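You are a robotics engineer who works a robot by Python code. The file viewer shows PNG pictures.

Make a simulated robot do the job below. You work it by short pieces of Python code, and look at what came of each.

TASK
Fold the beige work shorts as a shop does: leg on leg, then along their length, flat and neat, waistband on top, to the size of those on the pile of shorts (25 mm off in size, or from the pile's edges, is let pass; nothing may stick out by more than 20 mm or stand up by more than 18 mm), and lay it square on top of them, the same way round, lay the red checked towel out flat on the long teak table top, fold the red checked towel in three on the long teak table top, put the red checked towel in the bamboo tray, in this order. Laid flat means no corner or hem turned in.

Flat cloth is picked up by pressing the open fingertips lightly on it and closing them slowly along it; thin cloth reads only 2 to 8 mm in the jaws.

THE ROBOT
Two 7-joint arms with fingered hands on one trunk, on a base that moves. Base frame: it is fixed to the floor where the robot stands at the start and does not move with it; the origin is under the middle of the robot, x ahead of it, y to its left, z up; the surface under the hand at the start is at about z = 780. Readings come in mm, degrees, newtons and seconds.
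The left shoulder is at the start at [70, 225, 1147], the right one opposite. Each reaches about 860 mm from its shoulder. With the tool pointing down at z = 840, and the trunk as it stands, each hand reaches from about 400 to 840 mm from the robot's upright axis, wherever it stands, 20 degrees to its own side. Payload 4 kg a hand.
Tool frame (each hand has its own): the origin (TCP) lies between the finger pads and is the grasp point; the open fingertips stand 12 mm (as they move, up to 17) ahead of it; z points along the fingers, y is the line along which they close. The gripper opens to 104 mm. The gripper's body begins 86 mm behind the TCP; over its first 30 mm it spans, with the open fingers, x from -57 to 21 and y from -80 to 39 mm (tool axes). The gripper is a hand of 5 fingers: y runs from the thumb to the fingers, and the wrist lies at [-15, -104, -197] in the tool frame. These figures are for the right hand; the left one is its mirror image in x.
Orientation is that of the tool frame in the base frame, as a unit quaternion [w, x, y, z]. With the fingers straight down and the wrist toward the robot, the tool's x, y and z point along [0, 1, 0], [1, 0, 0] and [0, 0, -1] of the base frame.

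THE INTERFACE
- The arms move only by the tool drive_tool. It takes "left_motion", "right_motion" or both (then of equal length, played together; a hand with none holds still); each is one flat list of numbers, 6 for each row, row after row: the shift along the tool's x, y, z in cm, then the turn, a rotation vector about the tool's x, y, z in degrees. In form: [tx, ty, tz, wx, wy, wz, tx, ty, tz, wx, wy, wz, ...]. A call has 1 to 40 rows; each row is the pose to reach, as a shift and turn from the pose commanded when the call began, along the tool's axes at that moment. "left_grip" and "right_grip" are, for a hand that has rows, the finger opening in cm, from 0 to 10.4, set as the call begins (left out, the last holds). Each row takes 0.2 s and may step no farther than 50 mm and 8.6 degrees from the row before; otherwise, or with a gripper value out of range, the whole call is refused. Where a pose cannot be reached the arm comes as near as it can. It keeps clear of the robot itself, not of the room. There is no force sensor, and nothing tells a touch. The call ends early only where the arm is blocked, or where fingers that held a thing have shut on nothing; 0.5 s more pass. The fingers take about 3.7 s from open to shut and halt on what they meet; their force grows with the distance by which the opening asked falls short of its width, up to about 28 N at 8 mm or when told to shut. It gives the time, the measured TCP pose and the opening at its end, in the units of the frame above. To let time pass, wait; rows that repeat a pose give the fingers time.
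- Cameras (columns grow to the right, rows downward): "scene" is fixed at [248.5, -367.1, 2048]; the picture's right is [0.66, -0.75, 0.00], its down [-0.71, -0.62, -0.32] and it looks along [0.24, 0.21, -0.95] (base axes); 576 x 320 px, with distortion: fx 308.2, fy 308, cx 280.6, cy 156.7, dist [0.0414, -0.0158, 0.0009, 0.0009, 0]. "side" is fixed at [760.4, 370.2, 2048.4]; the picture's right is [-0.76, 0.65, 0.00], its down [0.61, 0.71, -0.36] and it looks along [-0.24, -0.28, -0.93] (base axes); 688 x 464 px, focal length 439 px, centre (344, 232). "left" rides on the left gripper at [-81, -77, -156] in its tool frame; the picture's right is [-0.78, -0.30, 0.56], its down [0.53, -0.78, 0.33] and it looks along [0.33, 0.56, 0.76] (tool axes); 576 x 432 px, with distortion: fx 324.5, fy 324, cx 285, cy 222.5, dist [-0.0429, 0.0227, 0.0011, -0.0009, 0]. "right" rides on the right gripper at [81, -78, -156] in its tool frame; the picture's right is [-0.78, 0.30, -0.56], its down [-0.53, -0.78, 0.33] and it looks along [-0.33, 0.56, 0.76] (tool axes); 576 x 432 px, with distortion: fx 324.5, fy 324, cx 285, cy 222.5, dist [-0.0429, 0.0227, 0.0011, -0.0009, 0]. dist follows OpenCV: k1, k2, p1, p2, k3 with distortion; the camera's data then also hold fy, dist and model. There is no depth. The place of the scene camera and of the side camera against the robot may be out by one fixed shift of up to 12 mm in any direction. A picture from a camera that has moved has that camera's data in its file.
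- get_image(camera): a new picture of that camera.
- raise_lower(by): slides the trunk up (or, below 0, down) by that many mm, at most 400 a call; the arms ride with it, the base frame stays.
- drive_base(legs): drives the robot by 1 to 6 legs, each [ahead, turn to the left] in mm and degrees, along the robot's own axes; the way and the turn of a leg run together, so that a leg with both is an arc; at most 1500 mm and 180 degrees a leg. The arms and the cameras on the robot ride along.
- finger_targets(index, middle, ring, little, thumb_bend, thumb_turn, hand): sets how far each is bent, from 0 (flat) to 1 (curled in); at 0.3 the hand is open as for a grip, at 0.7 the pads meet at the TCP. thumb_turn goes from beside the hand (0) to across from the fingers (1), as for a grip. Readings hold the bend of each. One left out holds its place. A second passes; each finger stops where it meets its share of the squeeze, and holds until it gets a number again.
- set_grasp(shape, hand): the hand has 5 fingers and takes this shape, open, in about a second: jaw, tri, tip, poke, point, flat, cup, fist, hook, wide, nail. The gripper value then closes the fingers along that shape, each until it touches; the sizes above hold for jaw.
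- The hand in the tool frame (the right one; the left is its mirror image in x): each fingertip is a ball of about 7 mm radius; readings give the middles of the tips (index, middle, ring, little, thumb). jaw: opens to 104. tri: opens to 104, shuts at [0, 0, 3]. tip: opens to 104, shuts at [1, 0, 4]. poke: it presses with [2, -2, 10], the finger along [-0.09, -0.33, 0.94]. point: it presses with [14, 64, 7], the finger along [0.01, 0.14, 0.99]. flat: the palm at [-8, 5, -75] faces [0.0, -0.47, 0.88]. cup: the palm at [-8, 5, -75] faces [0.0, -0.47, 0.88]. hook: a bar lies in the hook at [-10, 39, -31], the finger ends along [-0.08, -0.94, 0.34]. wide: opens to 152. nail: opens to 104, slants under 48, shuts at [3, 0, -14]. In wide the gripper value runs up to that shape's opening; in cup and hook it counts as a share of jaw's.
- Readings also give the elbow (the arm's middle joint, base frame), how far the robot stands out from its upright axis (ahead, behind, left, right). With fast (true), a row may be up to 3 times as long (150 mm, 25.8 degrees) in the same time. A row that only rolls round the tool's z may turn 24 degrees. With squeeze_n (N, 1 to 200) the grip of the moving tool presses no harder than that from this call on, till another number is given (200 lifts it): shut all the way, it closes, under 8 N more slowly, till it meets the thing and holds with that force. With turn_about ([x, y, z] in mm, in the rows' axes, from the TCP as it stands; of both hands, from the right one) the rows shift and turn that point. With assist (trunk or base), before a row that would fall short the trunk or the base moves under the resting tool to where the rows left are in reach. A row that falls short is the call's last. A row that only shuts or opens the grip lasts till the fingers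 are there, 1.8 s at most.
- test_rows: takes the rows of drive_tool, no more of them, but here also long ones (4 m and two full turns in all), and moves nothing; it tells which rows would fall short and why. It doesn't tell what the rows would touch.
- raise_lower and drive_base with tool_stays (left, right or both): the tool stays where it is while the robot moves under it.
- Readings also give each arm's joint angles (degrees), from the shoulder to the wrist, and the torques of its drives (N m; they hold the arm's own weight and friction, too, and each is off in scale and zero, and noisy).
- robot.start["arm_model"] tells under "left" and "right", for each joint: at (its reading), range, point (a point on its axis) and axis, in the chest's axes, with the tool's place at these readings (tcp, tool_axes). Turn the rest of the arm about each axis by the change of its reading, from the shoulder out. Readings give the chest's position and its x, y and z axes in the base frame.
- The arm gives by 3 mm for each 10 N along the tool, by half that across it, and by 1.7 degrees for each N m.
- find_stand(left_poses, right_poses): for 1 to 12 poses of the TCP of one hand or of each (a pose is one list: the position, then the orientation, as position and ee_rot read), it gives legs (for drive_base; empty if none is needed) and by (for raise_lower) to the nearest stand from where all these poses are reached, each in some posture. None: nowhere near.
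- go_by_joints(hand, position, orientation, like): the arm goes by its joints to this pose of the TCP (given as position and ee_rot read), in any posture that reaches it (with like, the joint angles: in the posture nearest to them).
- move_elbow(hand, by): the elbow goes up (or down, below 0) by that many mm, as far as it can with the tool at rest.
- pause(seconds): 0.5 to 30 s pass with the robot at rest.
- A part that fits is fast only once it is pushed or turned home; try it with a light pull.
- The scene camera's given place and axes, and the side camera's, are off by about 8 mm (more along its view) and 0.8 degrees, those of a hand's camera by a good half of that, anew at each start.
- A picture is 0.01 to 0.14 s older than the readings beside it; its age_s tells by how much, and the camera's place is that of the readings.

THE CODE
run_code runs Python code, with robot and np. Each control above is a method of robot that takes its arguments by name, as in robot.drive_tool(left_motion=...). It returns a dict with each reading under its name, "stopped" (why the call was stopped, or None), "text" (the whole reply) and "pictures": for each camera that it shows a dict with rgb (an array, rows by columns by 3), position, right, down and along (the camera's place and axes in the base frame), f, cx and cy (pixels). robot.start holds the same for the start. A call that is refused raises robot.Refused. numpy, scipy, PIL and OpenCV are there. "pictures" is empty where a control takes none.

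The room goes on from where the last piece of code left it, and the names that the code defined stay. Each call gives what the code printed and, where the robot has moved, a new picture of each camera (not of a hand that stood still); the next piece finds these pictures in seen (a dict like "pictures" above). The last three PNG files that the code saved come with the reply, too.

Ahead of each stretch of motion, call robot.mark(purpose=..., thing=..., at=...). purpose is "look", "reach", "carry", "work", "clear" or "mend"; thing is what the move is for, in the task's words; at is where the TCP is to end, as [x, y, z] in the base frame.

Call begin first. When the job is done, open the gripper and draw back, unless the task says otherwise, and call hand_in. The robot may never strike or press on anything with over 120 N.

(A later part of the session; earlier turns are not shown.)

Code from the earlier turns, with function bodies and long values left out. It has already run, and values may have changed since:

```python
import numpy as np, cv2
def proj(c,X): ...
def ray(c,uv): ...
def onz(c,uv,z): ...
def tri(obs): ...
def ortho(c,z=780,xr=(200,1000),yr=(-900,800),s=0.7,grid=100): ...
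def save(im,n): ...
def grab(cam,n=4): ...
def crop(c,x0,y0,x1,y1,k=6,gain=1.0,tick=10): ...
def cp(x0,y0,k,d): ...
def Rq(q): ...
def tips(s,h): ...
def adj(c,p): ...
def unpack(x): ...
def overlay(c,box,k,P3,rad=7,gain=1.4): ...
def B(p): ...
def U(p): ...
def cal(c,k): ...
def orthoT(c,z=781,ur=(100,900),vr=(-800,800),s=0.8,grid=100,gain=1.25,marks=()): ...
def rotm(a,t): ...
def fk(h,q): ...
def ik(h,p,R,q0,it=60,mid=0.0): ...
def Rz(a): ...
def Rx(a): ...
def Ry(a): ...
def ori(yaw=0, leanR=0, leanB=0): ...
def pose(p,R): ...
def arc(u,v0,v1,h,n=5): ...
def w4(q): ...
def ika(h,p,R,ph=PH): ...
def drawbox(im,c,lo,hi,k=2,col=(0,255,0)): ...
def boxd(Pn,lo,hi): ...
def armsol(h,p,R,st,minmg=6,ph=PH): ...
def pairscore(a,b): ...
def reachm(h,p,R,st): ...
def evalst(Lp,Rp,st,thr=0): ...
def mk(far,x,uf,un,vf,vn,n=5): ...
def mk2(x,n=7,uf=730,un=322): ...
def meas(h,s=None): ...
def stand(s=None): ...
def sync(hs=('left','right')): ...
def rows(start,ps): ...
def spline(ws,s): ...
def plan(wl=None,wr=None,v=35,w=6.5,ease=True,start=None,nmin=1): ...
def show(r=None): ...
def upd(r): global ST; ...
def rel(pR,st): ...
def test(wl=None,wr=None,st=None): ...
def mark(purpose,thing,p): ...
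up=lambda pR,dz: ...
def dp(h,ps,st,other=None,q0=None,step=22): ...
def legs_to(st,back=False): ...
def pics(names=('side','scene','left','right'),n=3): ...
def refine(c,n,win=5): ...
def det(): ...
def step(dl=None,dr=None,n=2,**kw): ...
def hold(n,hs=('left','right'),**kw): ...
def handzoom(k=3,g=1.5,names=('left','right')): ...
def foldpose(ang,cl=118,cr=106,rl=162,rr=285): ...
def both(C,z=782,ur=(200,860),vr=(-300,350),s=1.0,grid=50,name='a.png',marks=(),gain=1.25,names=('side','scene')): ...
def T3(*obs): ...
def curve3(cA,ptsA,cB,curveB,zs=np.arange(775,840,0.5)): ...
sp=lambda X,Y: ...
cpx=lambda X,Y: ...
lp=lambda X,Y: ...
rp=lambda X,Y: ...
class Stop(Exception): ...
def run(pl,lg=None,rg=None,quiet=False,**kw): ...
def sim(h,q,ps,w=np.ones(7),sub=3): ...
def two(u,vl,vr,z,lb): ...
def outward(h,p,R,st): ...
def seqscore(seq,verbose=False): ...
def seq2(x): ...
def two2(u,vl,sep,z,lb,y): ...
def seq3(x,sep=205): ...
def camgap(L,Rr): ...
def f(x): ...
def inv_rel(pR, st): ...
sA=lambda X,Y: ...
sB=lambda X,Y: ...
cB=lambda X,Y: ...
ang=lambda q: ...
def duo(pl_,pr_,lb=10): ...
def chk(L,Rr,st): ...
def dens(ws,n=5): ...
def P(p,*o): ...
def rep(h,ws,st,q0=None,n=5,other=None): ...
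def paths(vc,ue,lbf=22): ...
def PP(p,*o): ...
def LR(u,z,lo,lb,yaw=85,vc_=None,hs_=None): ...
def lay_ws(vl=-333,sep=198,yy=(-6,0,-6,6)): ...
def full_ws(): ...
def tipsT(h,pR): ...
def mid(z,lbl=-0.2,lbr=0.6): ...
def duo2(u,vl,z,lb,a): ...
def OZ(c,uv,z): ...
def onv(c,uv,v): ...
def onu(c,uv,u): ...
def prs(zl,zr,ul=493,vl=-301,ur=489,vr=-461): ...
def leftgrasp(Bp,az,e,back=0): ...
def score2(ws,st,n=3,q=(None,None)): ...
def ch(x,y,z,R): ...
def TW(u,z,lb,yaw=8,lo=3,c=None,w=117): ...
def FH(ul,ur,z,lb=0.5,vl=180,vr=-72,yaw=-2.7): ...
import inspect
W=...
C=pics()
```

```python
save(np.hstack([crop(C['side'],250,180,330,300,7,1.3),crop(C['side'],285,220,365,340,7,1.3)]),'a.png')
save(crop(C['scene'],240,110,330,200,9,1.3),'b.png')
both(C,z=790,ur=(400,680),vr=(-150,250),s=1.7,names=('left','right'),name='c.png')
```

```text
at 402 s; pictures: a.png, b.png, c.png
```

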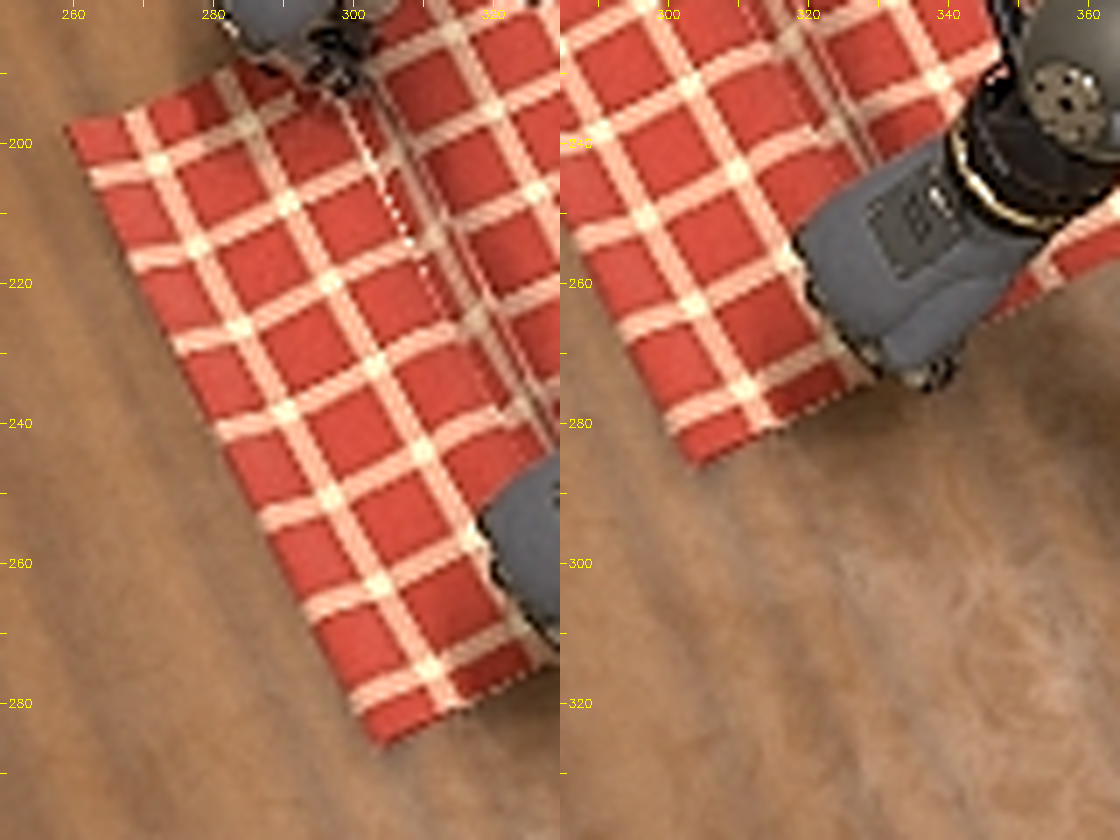

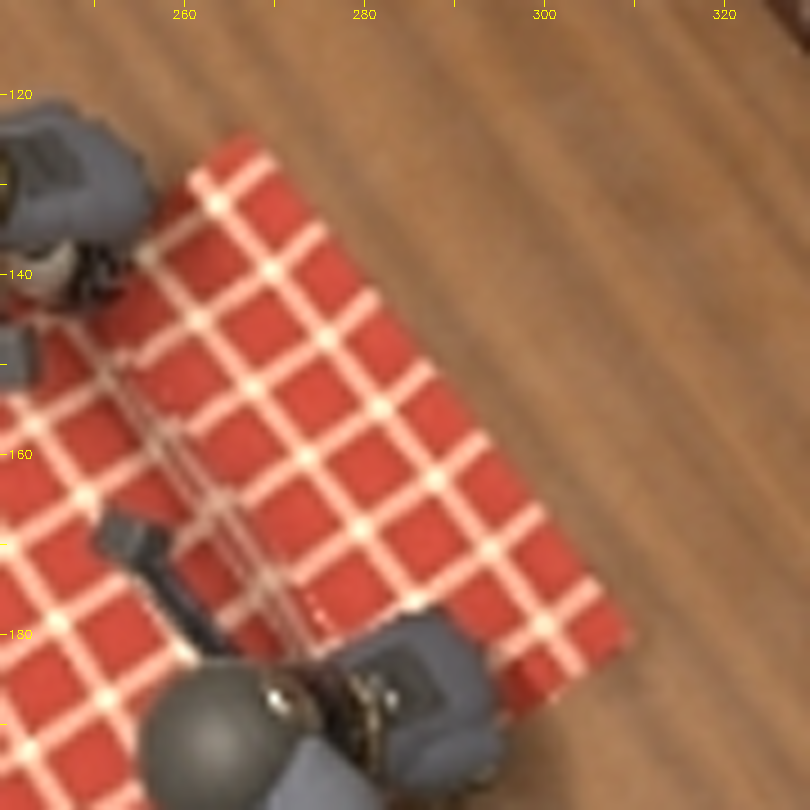

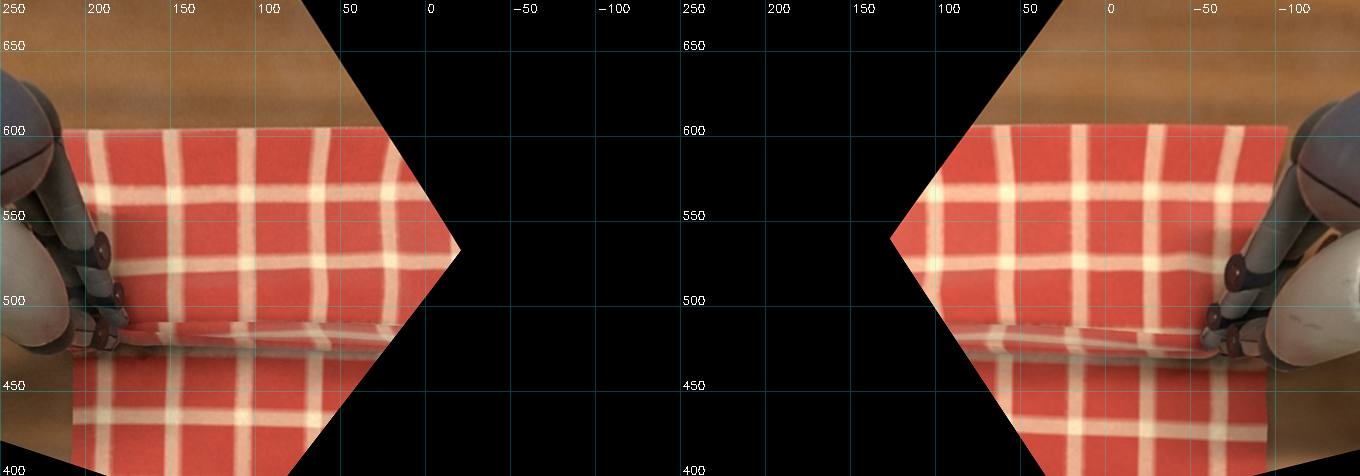

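```python
W=[FH(498,484,804,-8,188,-71,-2.5),FH(505,488,801,-8,188,-71,-3)]
run(plan([w[0] for w in W],[w[1] for w in W],v=9))
mark('clear','red checked towel',(505,188,801))
hold(1,lg=44,rg=44)
det()
C=handzoom(); C=pics(); both(C,ur=(200,750),vr=(-200,300),s=1.3,grid=50)
```

```text
t 402.8 stopped None stand [  14.2  -10.8    4.3 1084.3]
  left [504.9 187.1 800.6] err [-0.1 -0.9 -0.4] 0.2 gap 0.0 elbow [ 272.  475. 1048.] q [ 81.  50. -93. 117.  54. -69.  66.]
  right [488.7 -70.4 801.6] err [0.7 0.6 0.6] 0.1 gap 0.0 elbow [ 384. -392. 1031.] q [ 79.  37. -92. 121.  49. -88.  93.]
t 404.3 stopped None stand [  14.3  -11.1    4.3 1084.3]
  left [505.1 187.4 800.6] err [ 0.1 -0.6 -0.4] 0.2 gap 44.5 elbow [ 272.  475. 1048.] q [ 81.  50. -93. 117.  54. -69.  67.]
  right [488.3 -70.8 800.6] err [ 0.3  0.2 -0.4] 0.1 gap 46.4 elbow [ 384. -392. 1031.] q [ 79.  37. -92. 121.  49. -88.  93.]
   left [[-5.3, 29.1, 3.9], [10.2, 29.4, 4.0], [26.6, 29.5, 0.6], [1.0, -29.8, 2.6]] [13.09, -0.05, 9.5, 1.51, -0.54, 0.22, -0.04]
   right [[4.8, 30.9, 4.2], [-10.4, 31.0, 3.7], [-27.7, 29.0, 0.2], [0.2, -30.0, 3.0]] [11.38, 1.49, 6.32, 1.57, -0.72, -0.02, 0.01]
at 404 s; pictures: scene, right, left, side, h.png, a.png
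```

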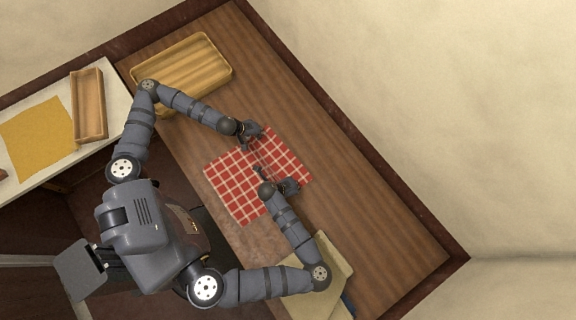

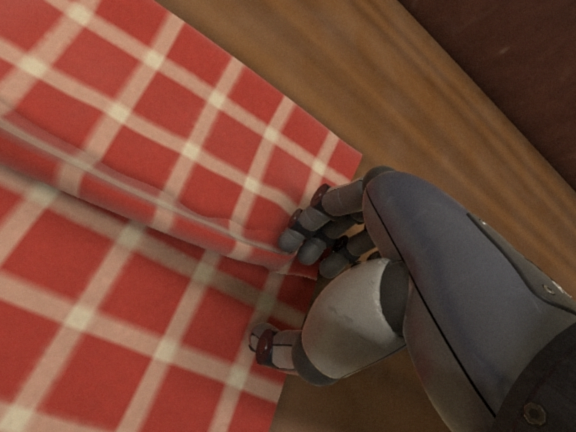

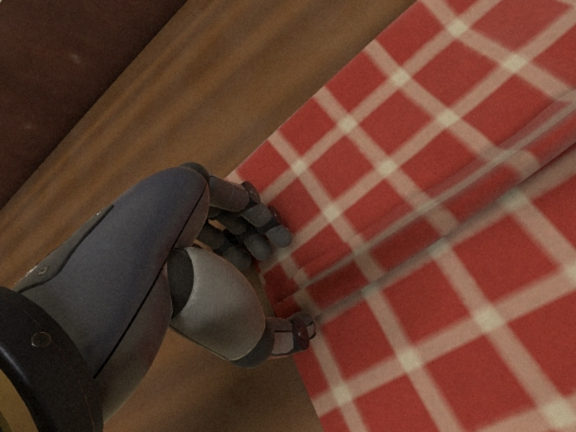

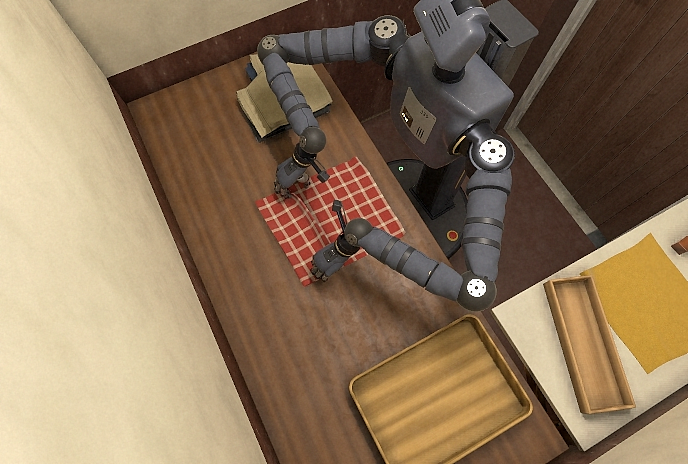

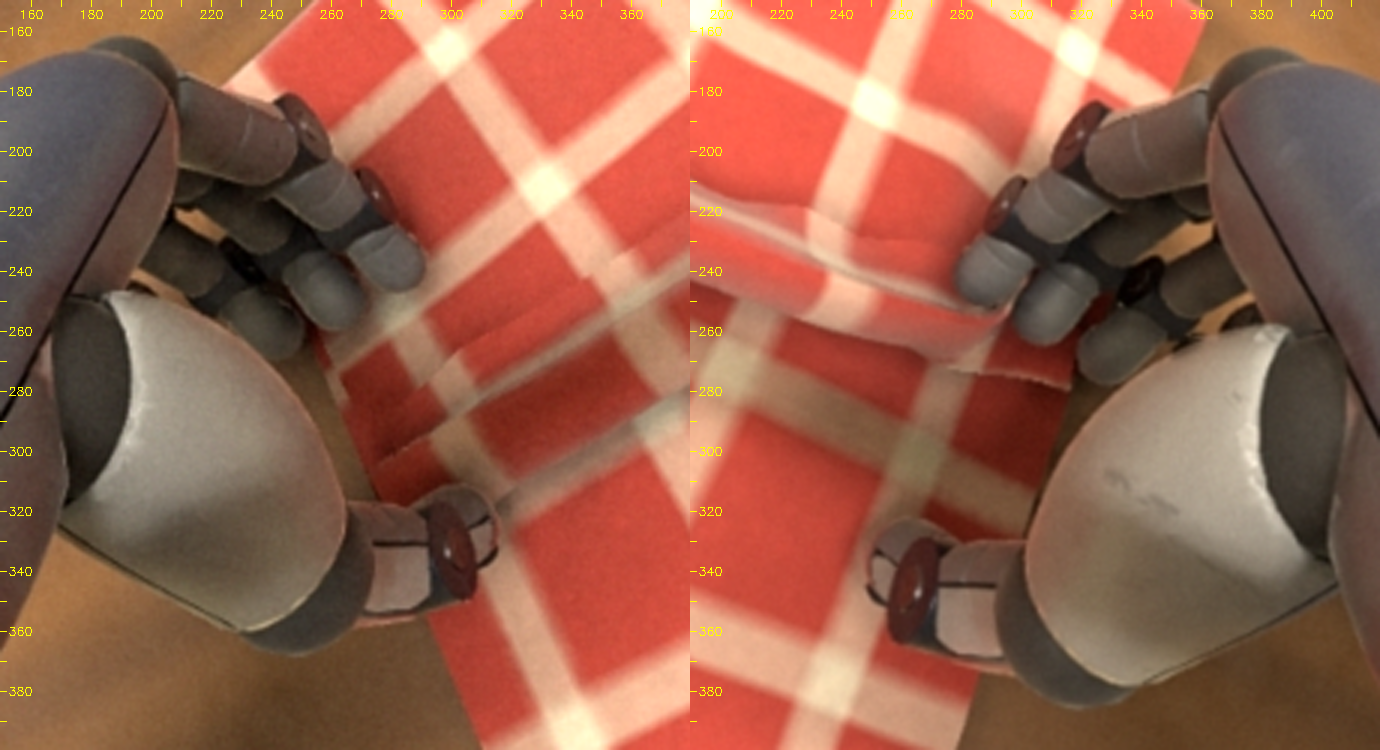

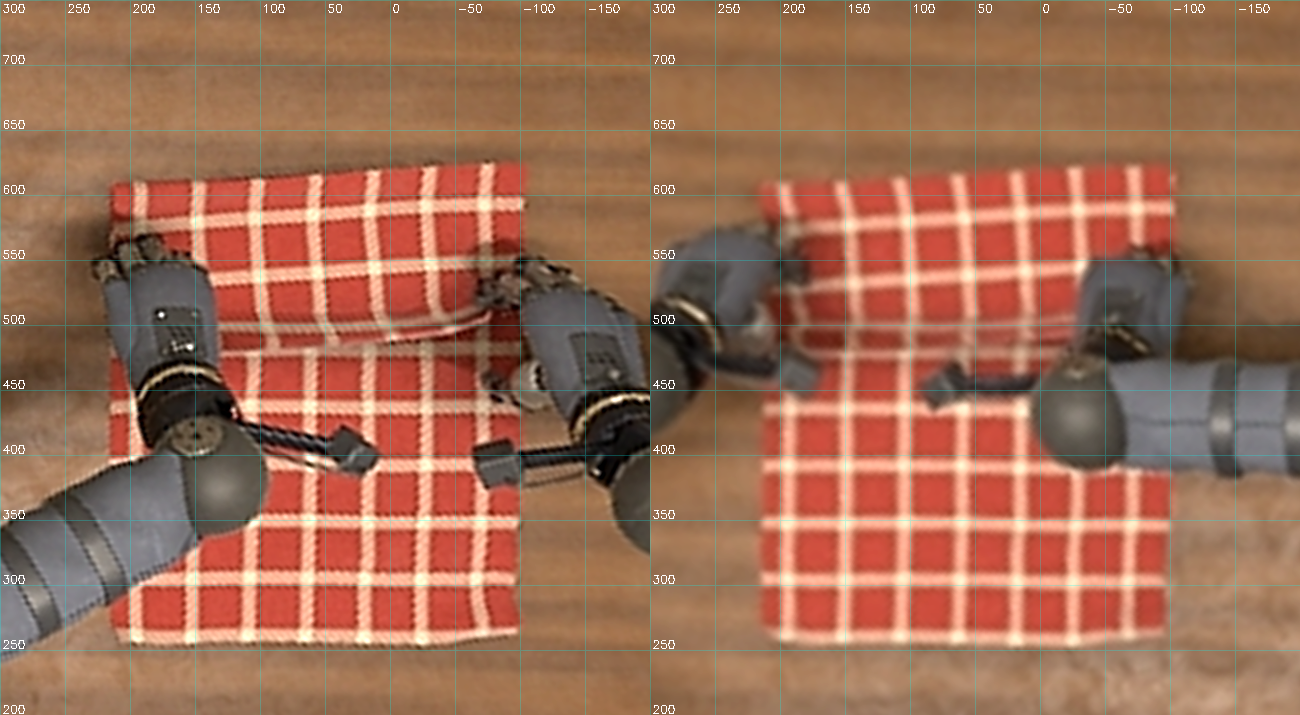

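```python
C=pics(n=5)
save(crop(C['right'],200,180,370,320,8,1.8),'a.png')
save(crop(C['left'],230,200,400,340,8,1.8),'b.png')
save(crop(C['side'],250,160,350,260,9,1.4),'c.png')
print(tipsT('right',meas('right'))); print(tipsT('left',meas('left')))
```

```text
[[ 518.5  -67.4  792.1]
 [ 517.9  -82.6  792.4]
 [ 515.5  -99.9  796. ]
 [ 519.4 -116.3  807.1]
 [ 458.2  -69.   801.9]]
[[533.1 180.4 792.9]
 [534.2 195.9 792.4]
 [535.7 212.3 795.4]
 [540.  228.6 806.9]
 [475.4 190.1 802.1]]
at 404 s; pictures: a.png, b.png, c.png
```

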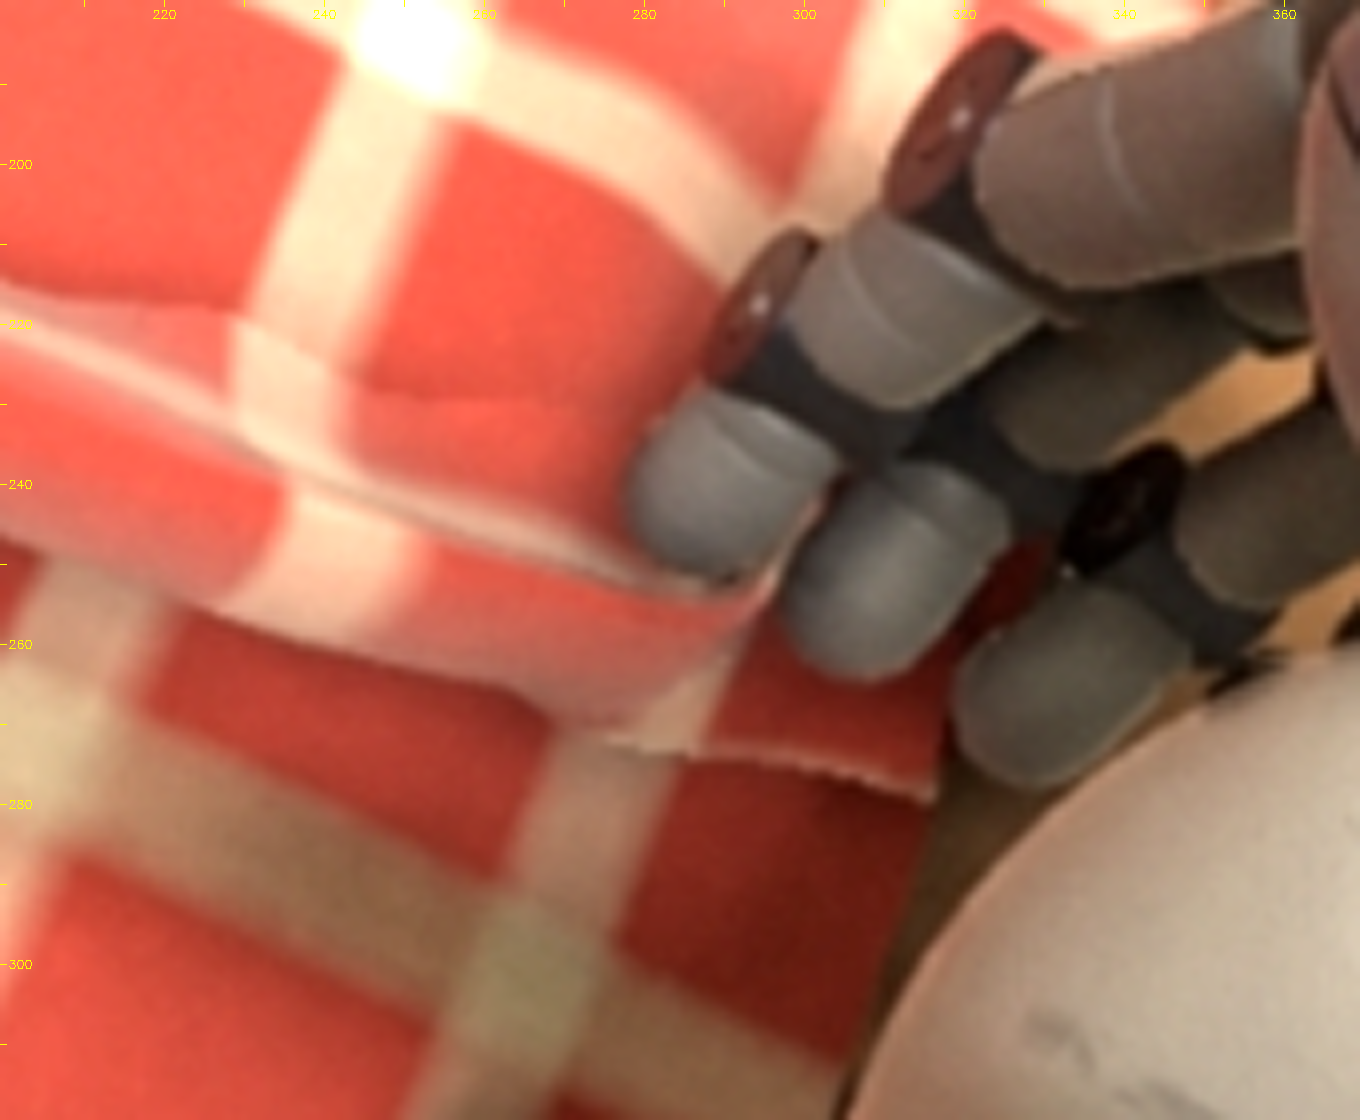

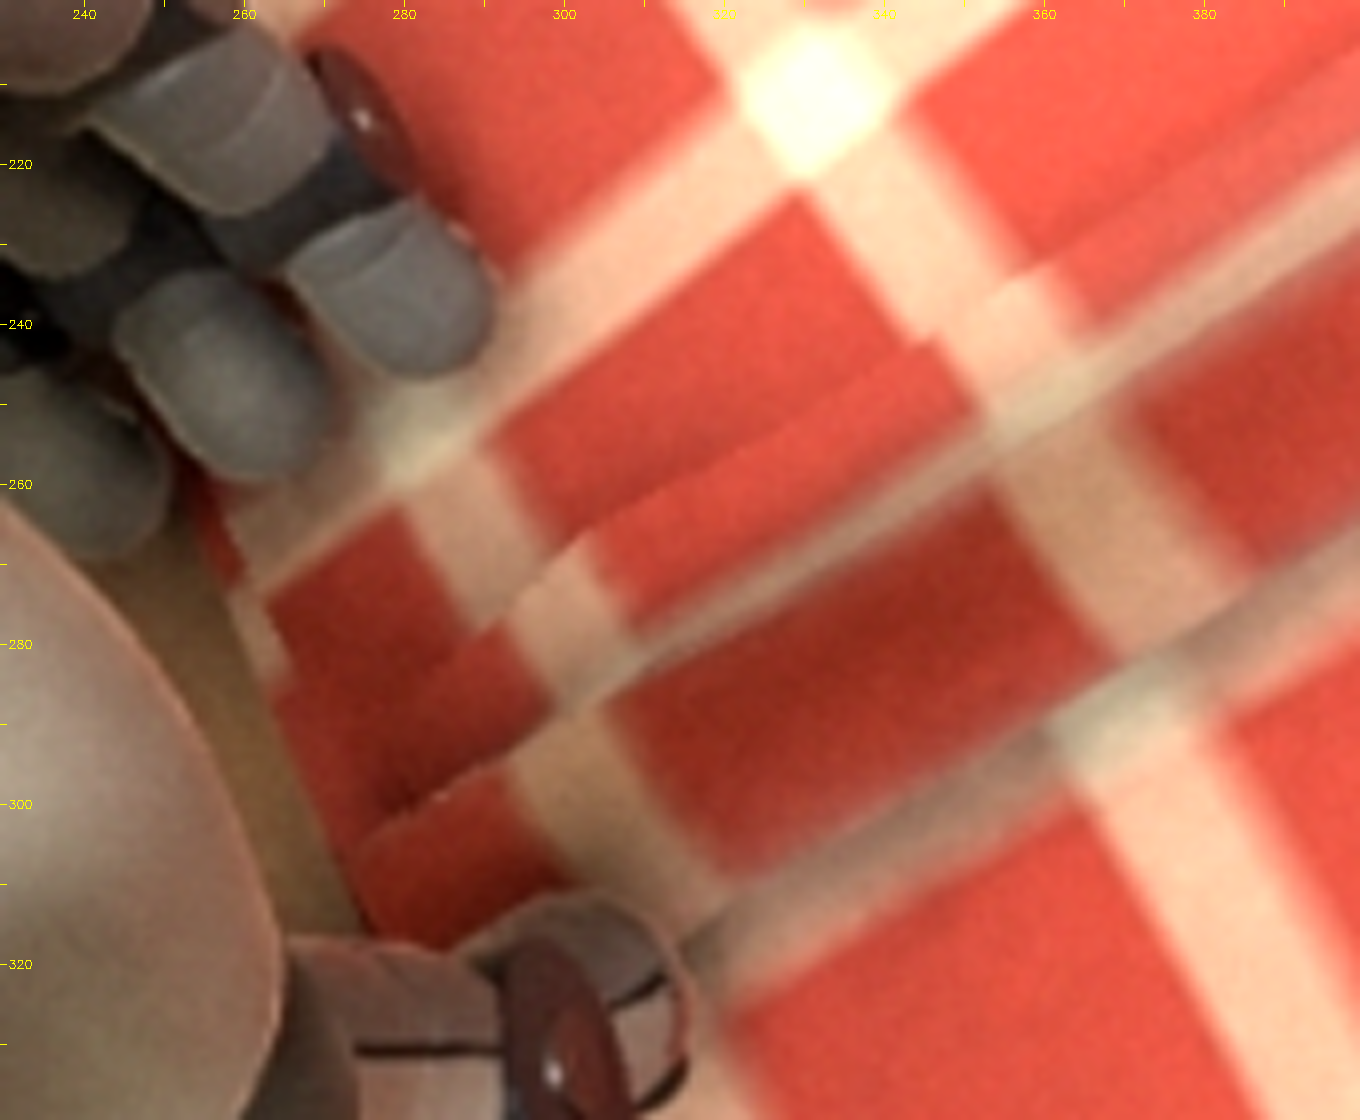

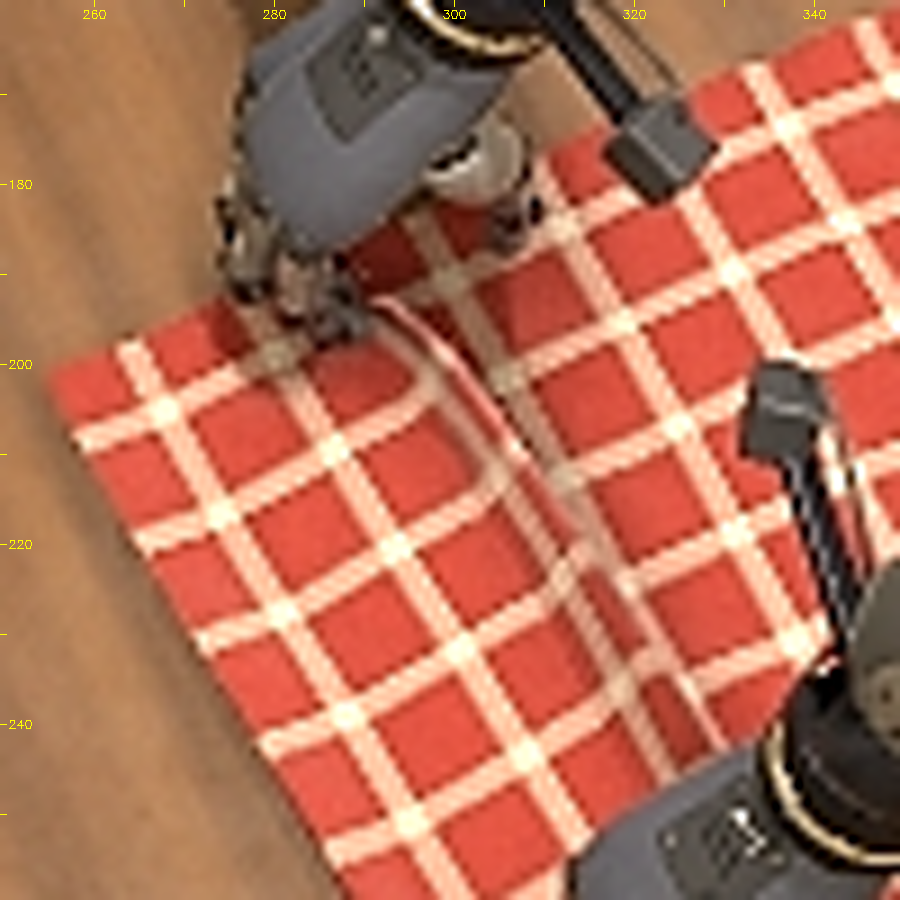

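```python
mark('work','red checked towel',(432,188,801))
W=[FH(432,428,801,-8,188,-71,-2)]
run(plan([w[0] for w in W],[w[1] for w in W],v=16))
det()
C=handzoom(g=1.3); C=pics(); both(C,ur=(200,750),vr=(-200,300),s=1.3,grid=50)
```

```text
t 406.0 stopped None stand [  14.4  -11.     4.3 1085.3]
  left [432.5 187.8 800.5] err [ 0.5 -0.2 -0.5] 0.3 gap 44.5 elbow [ 244.  495. 1048.] q [ 80.  56. -95. 132.  49. -74.  76.]
  right [428.6 -70.2 801. ] err [ 0.6  0.8 -0. ] 0.1 gap 44.7 elbow [ 382. -394. 1026.] q [ 78.  37. -94. 132.  47. -93. 101.]
   left [[-5.3, 29.1, 3.9], [10.2, 29.4, 4.0], [26.6, 29.5, 0.6], [1.0, -29.8, 2.6]] [11.41, 0.34, 8.57, 1.44, -0.54, 0.15, -0.07]
   right [[5.8, 29.0, 4.4], [-10.6, 28.8, 4.6], [-27.7, 29.0, 0.2], [0.2, -30.0, 3.0]] [10.34, 0.13, 5.8, 1.97, -0.56, -0.06, -0.04]
at 406 s; pictures: scene, right, left, side, h.png, a.png
```

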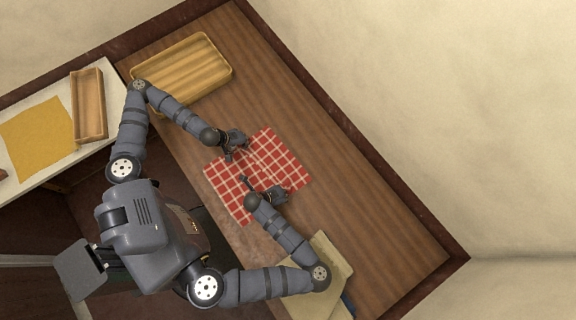

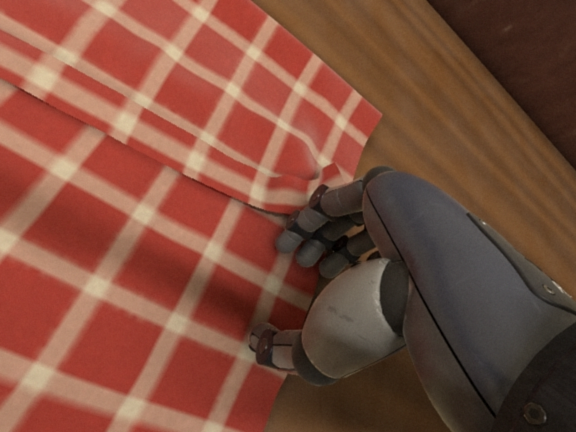

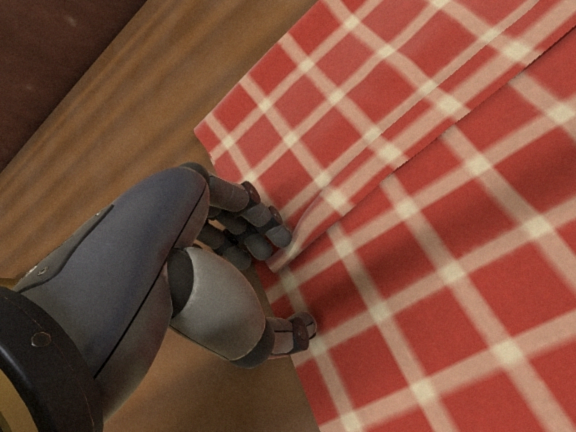

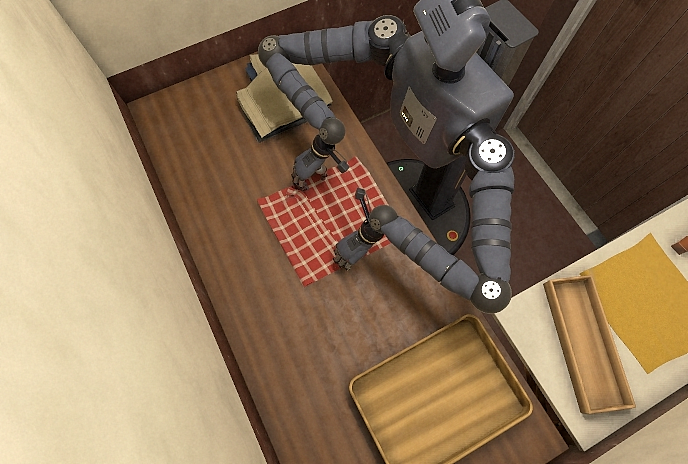

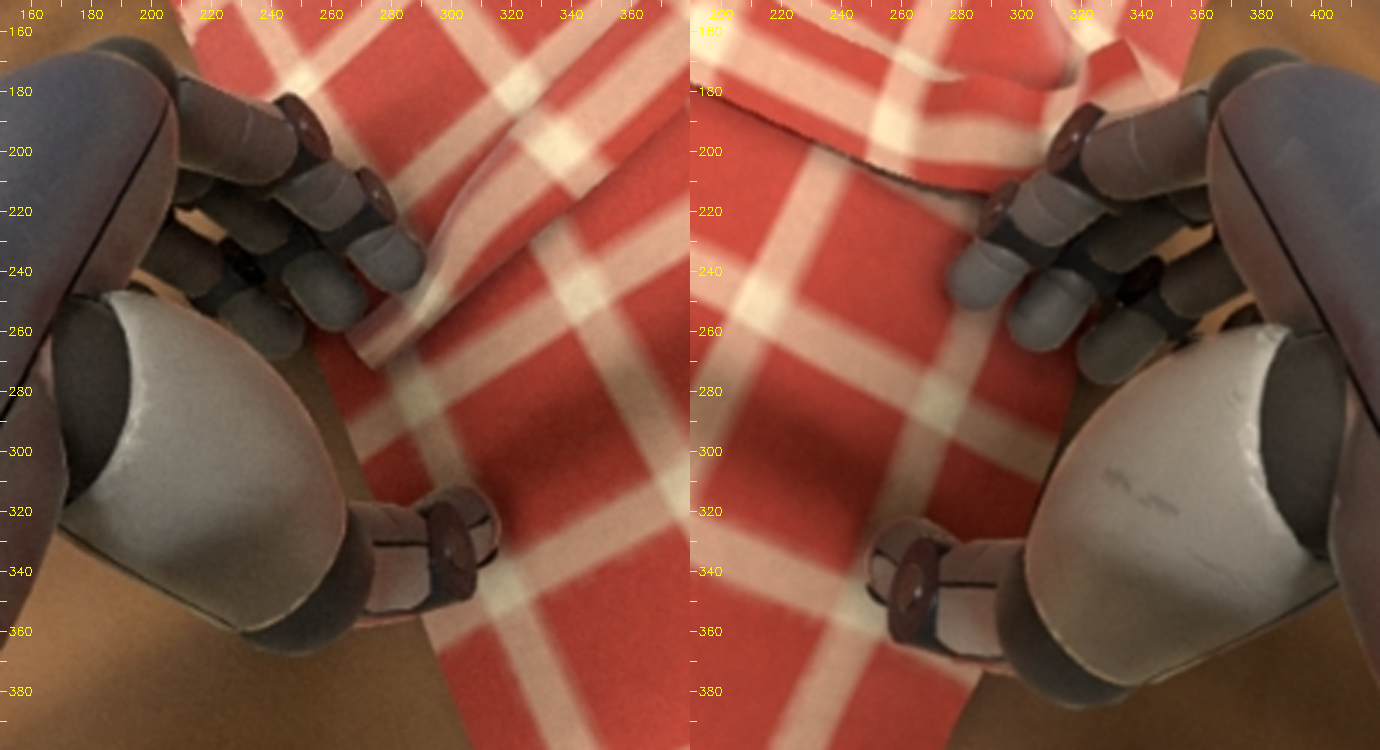

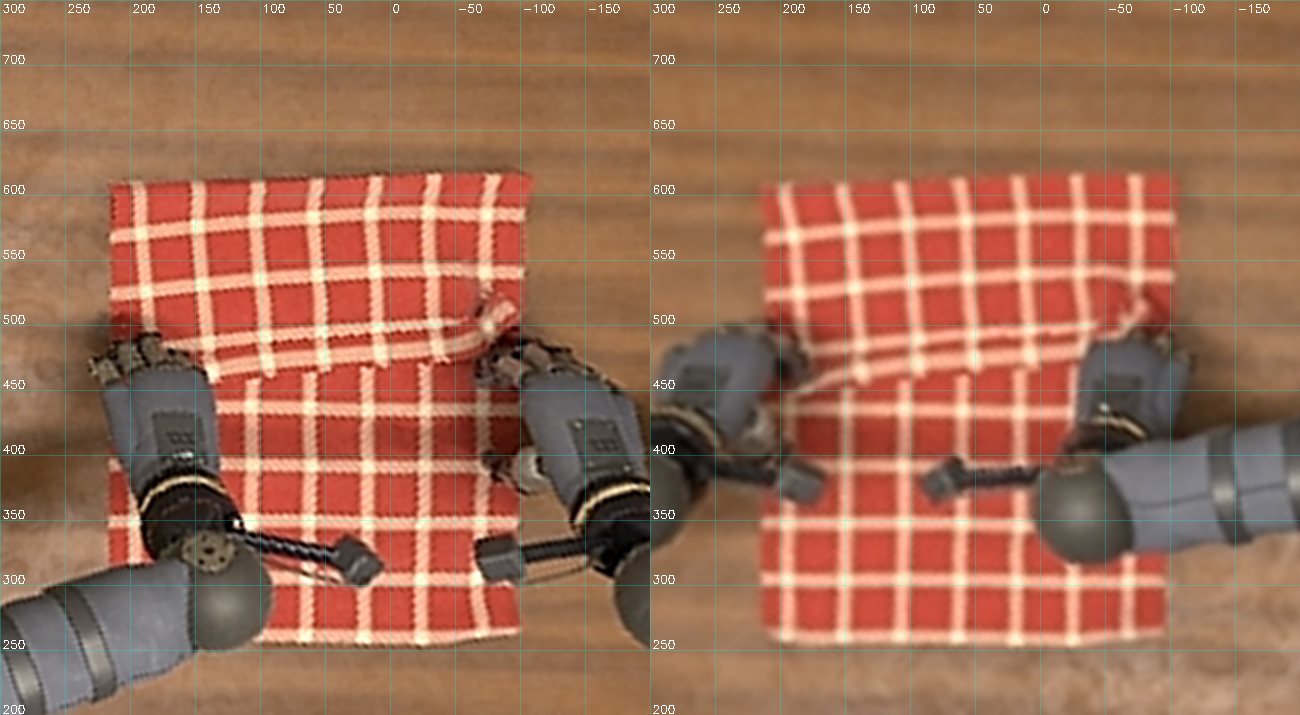

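```python
C=pics(n=5)
save(crop(C['right'],0,0,400,280,3,1.3),'a.png')
save(crop(C['left'],180,0,576,300,3,1.3),'b.png')
save(crop(C['side'],270,160,370,280,8,1.4),'c.png')
print(tipsT('right',meas('right'))); print(tipsT('left',meas('left')))
```

```text
[[ 456.9  -65.3  792.7]
 [ 456.1  -81.7  792.3]
 [ 456.3  -98.8  796.4]
 [ 460.4 -115.2  807.5]
 [ 398.5  -68.9  802.2]]
[[460.5 181.4 792.6]
 [461.3 196.9 792.2]
 [462.5 213.3 795.2]
 [466.6 229.6 806.8]
 [402.7 189.9 802.2]]
at 406 s; pictures: a.png, b.png, c.png
```

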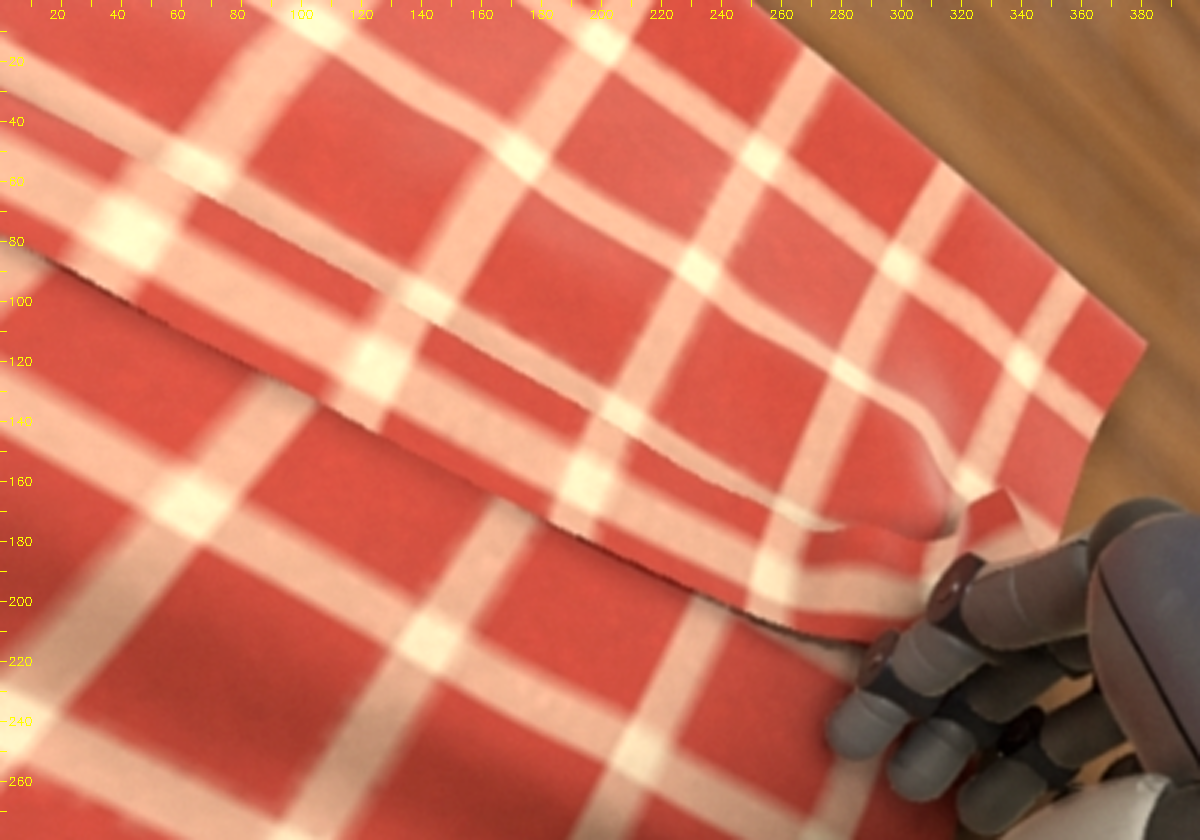

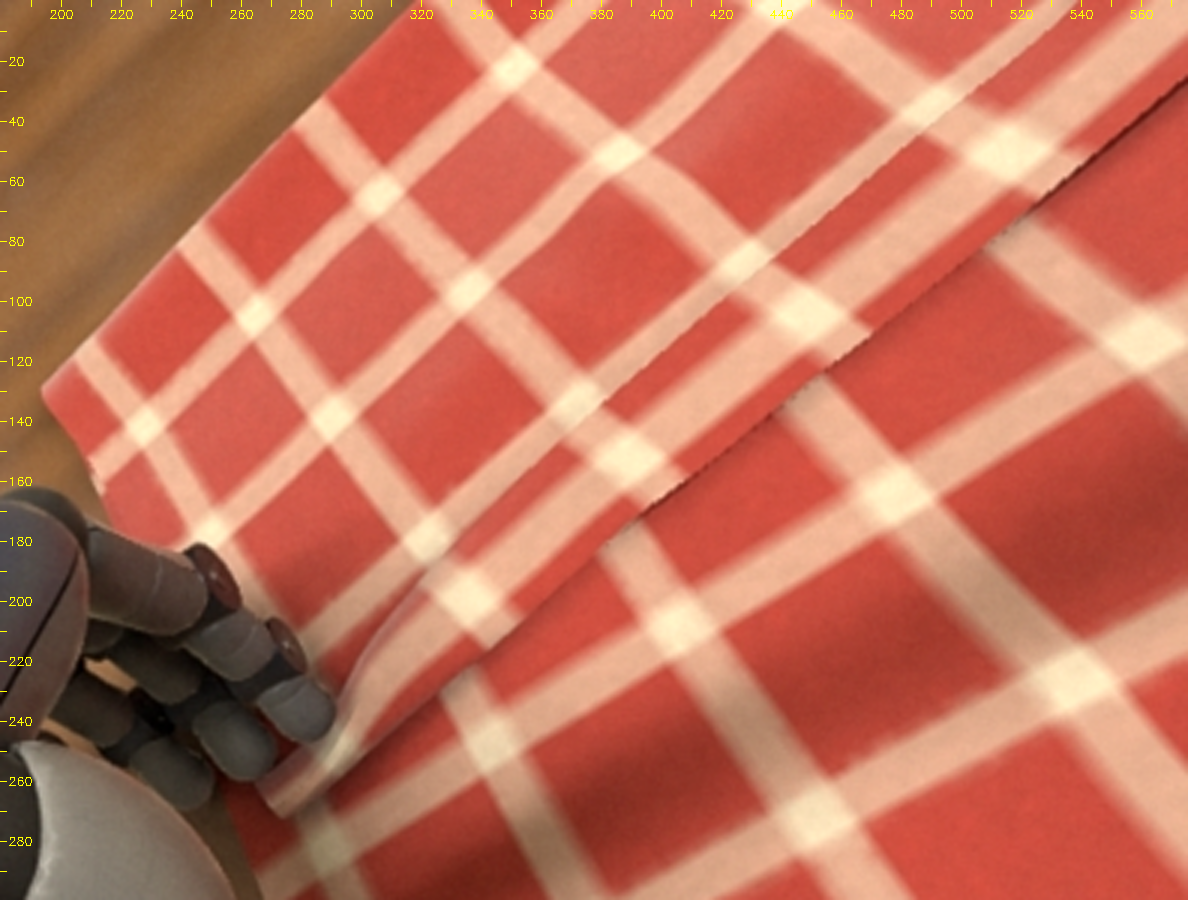

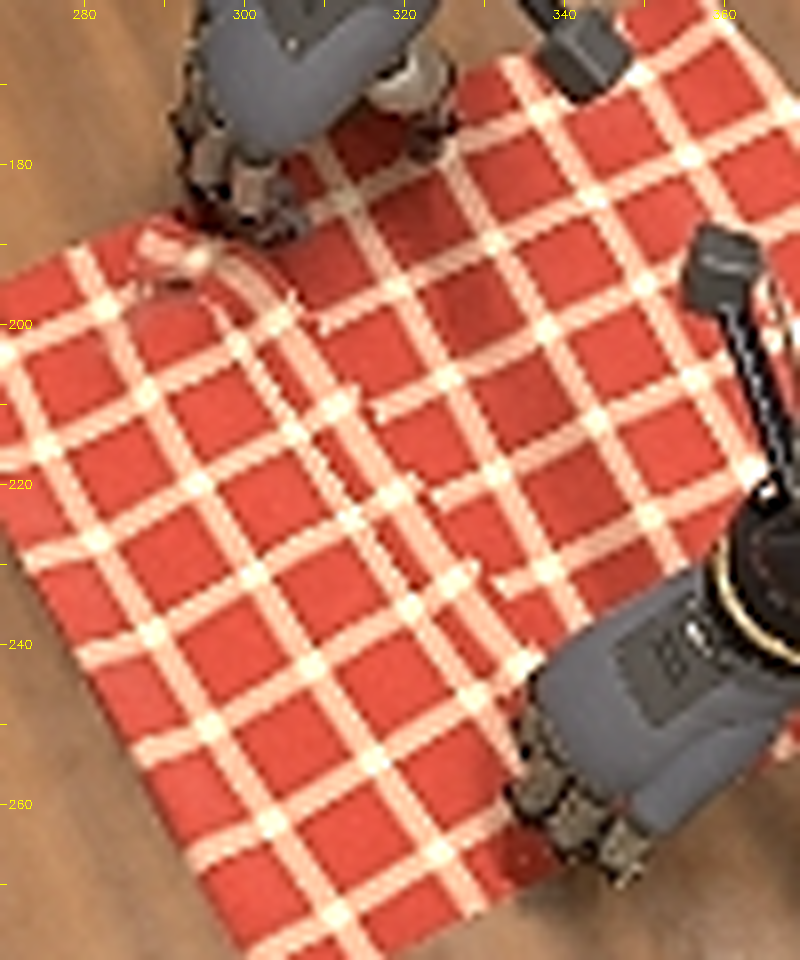

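```python
save(crop(C['right'],250,110,390,230,9,1.2),'a.png')
save(np.hstack([crop(C['side'],275,175,315,215,16,1.3),crop(C['scene'],265,170,305,210,16,1.3)]),'b.png')
both(C,z=786,ur=(400,650),vr=(-130,240),s=1.9,names=('left','right'),name='c.png',gain=1.1)
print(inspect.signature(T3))
```

```text
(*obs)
at 406 s; pictures: a.png, b.png, c.png
```

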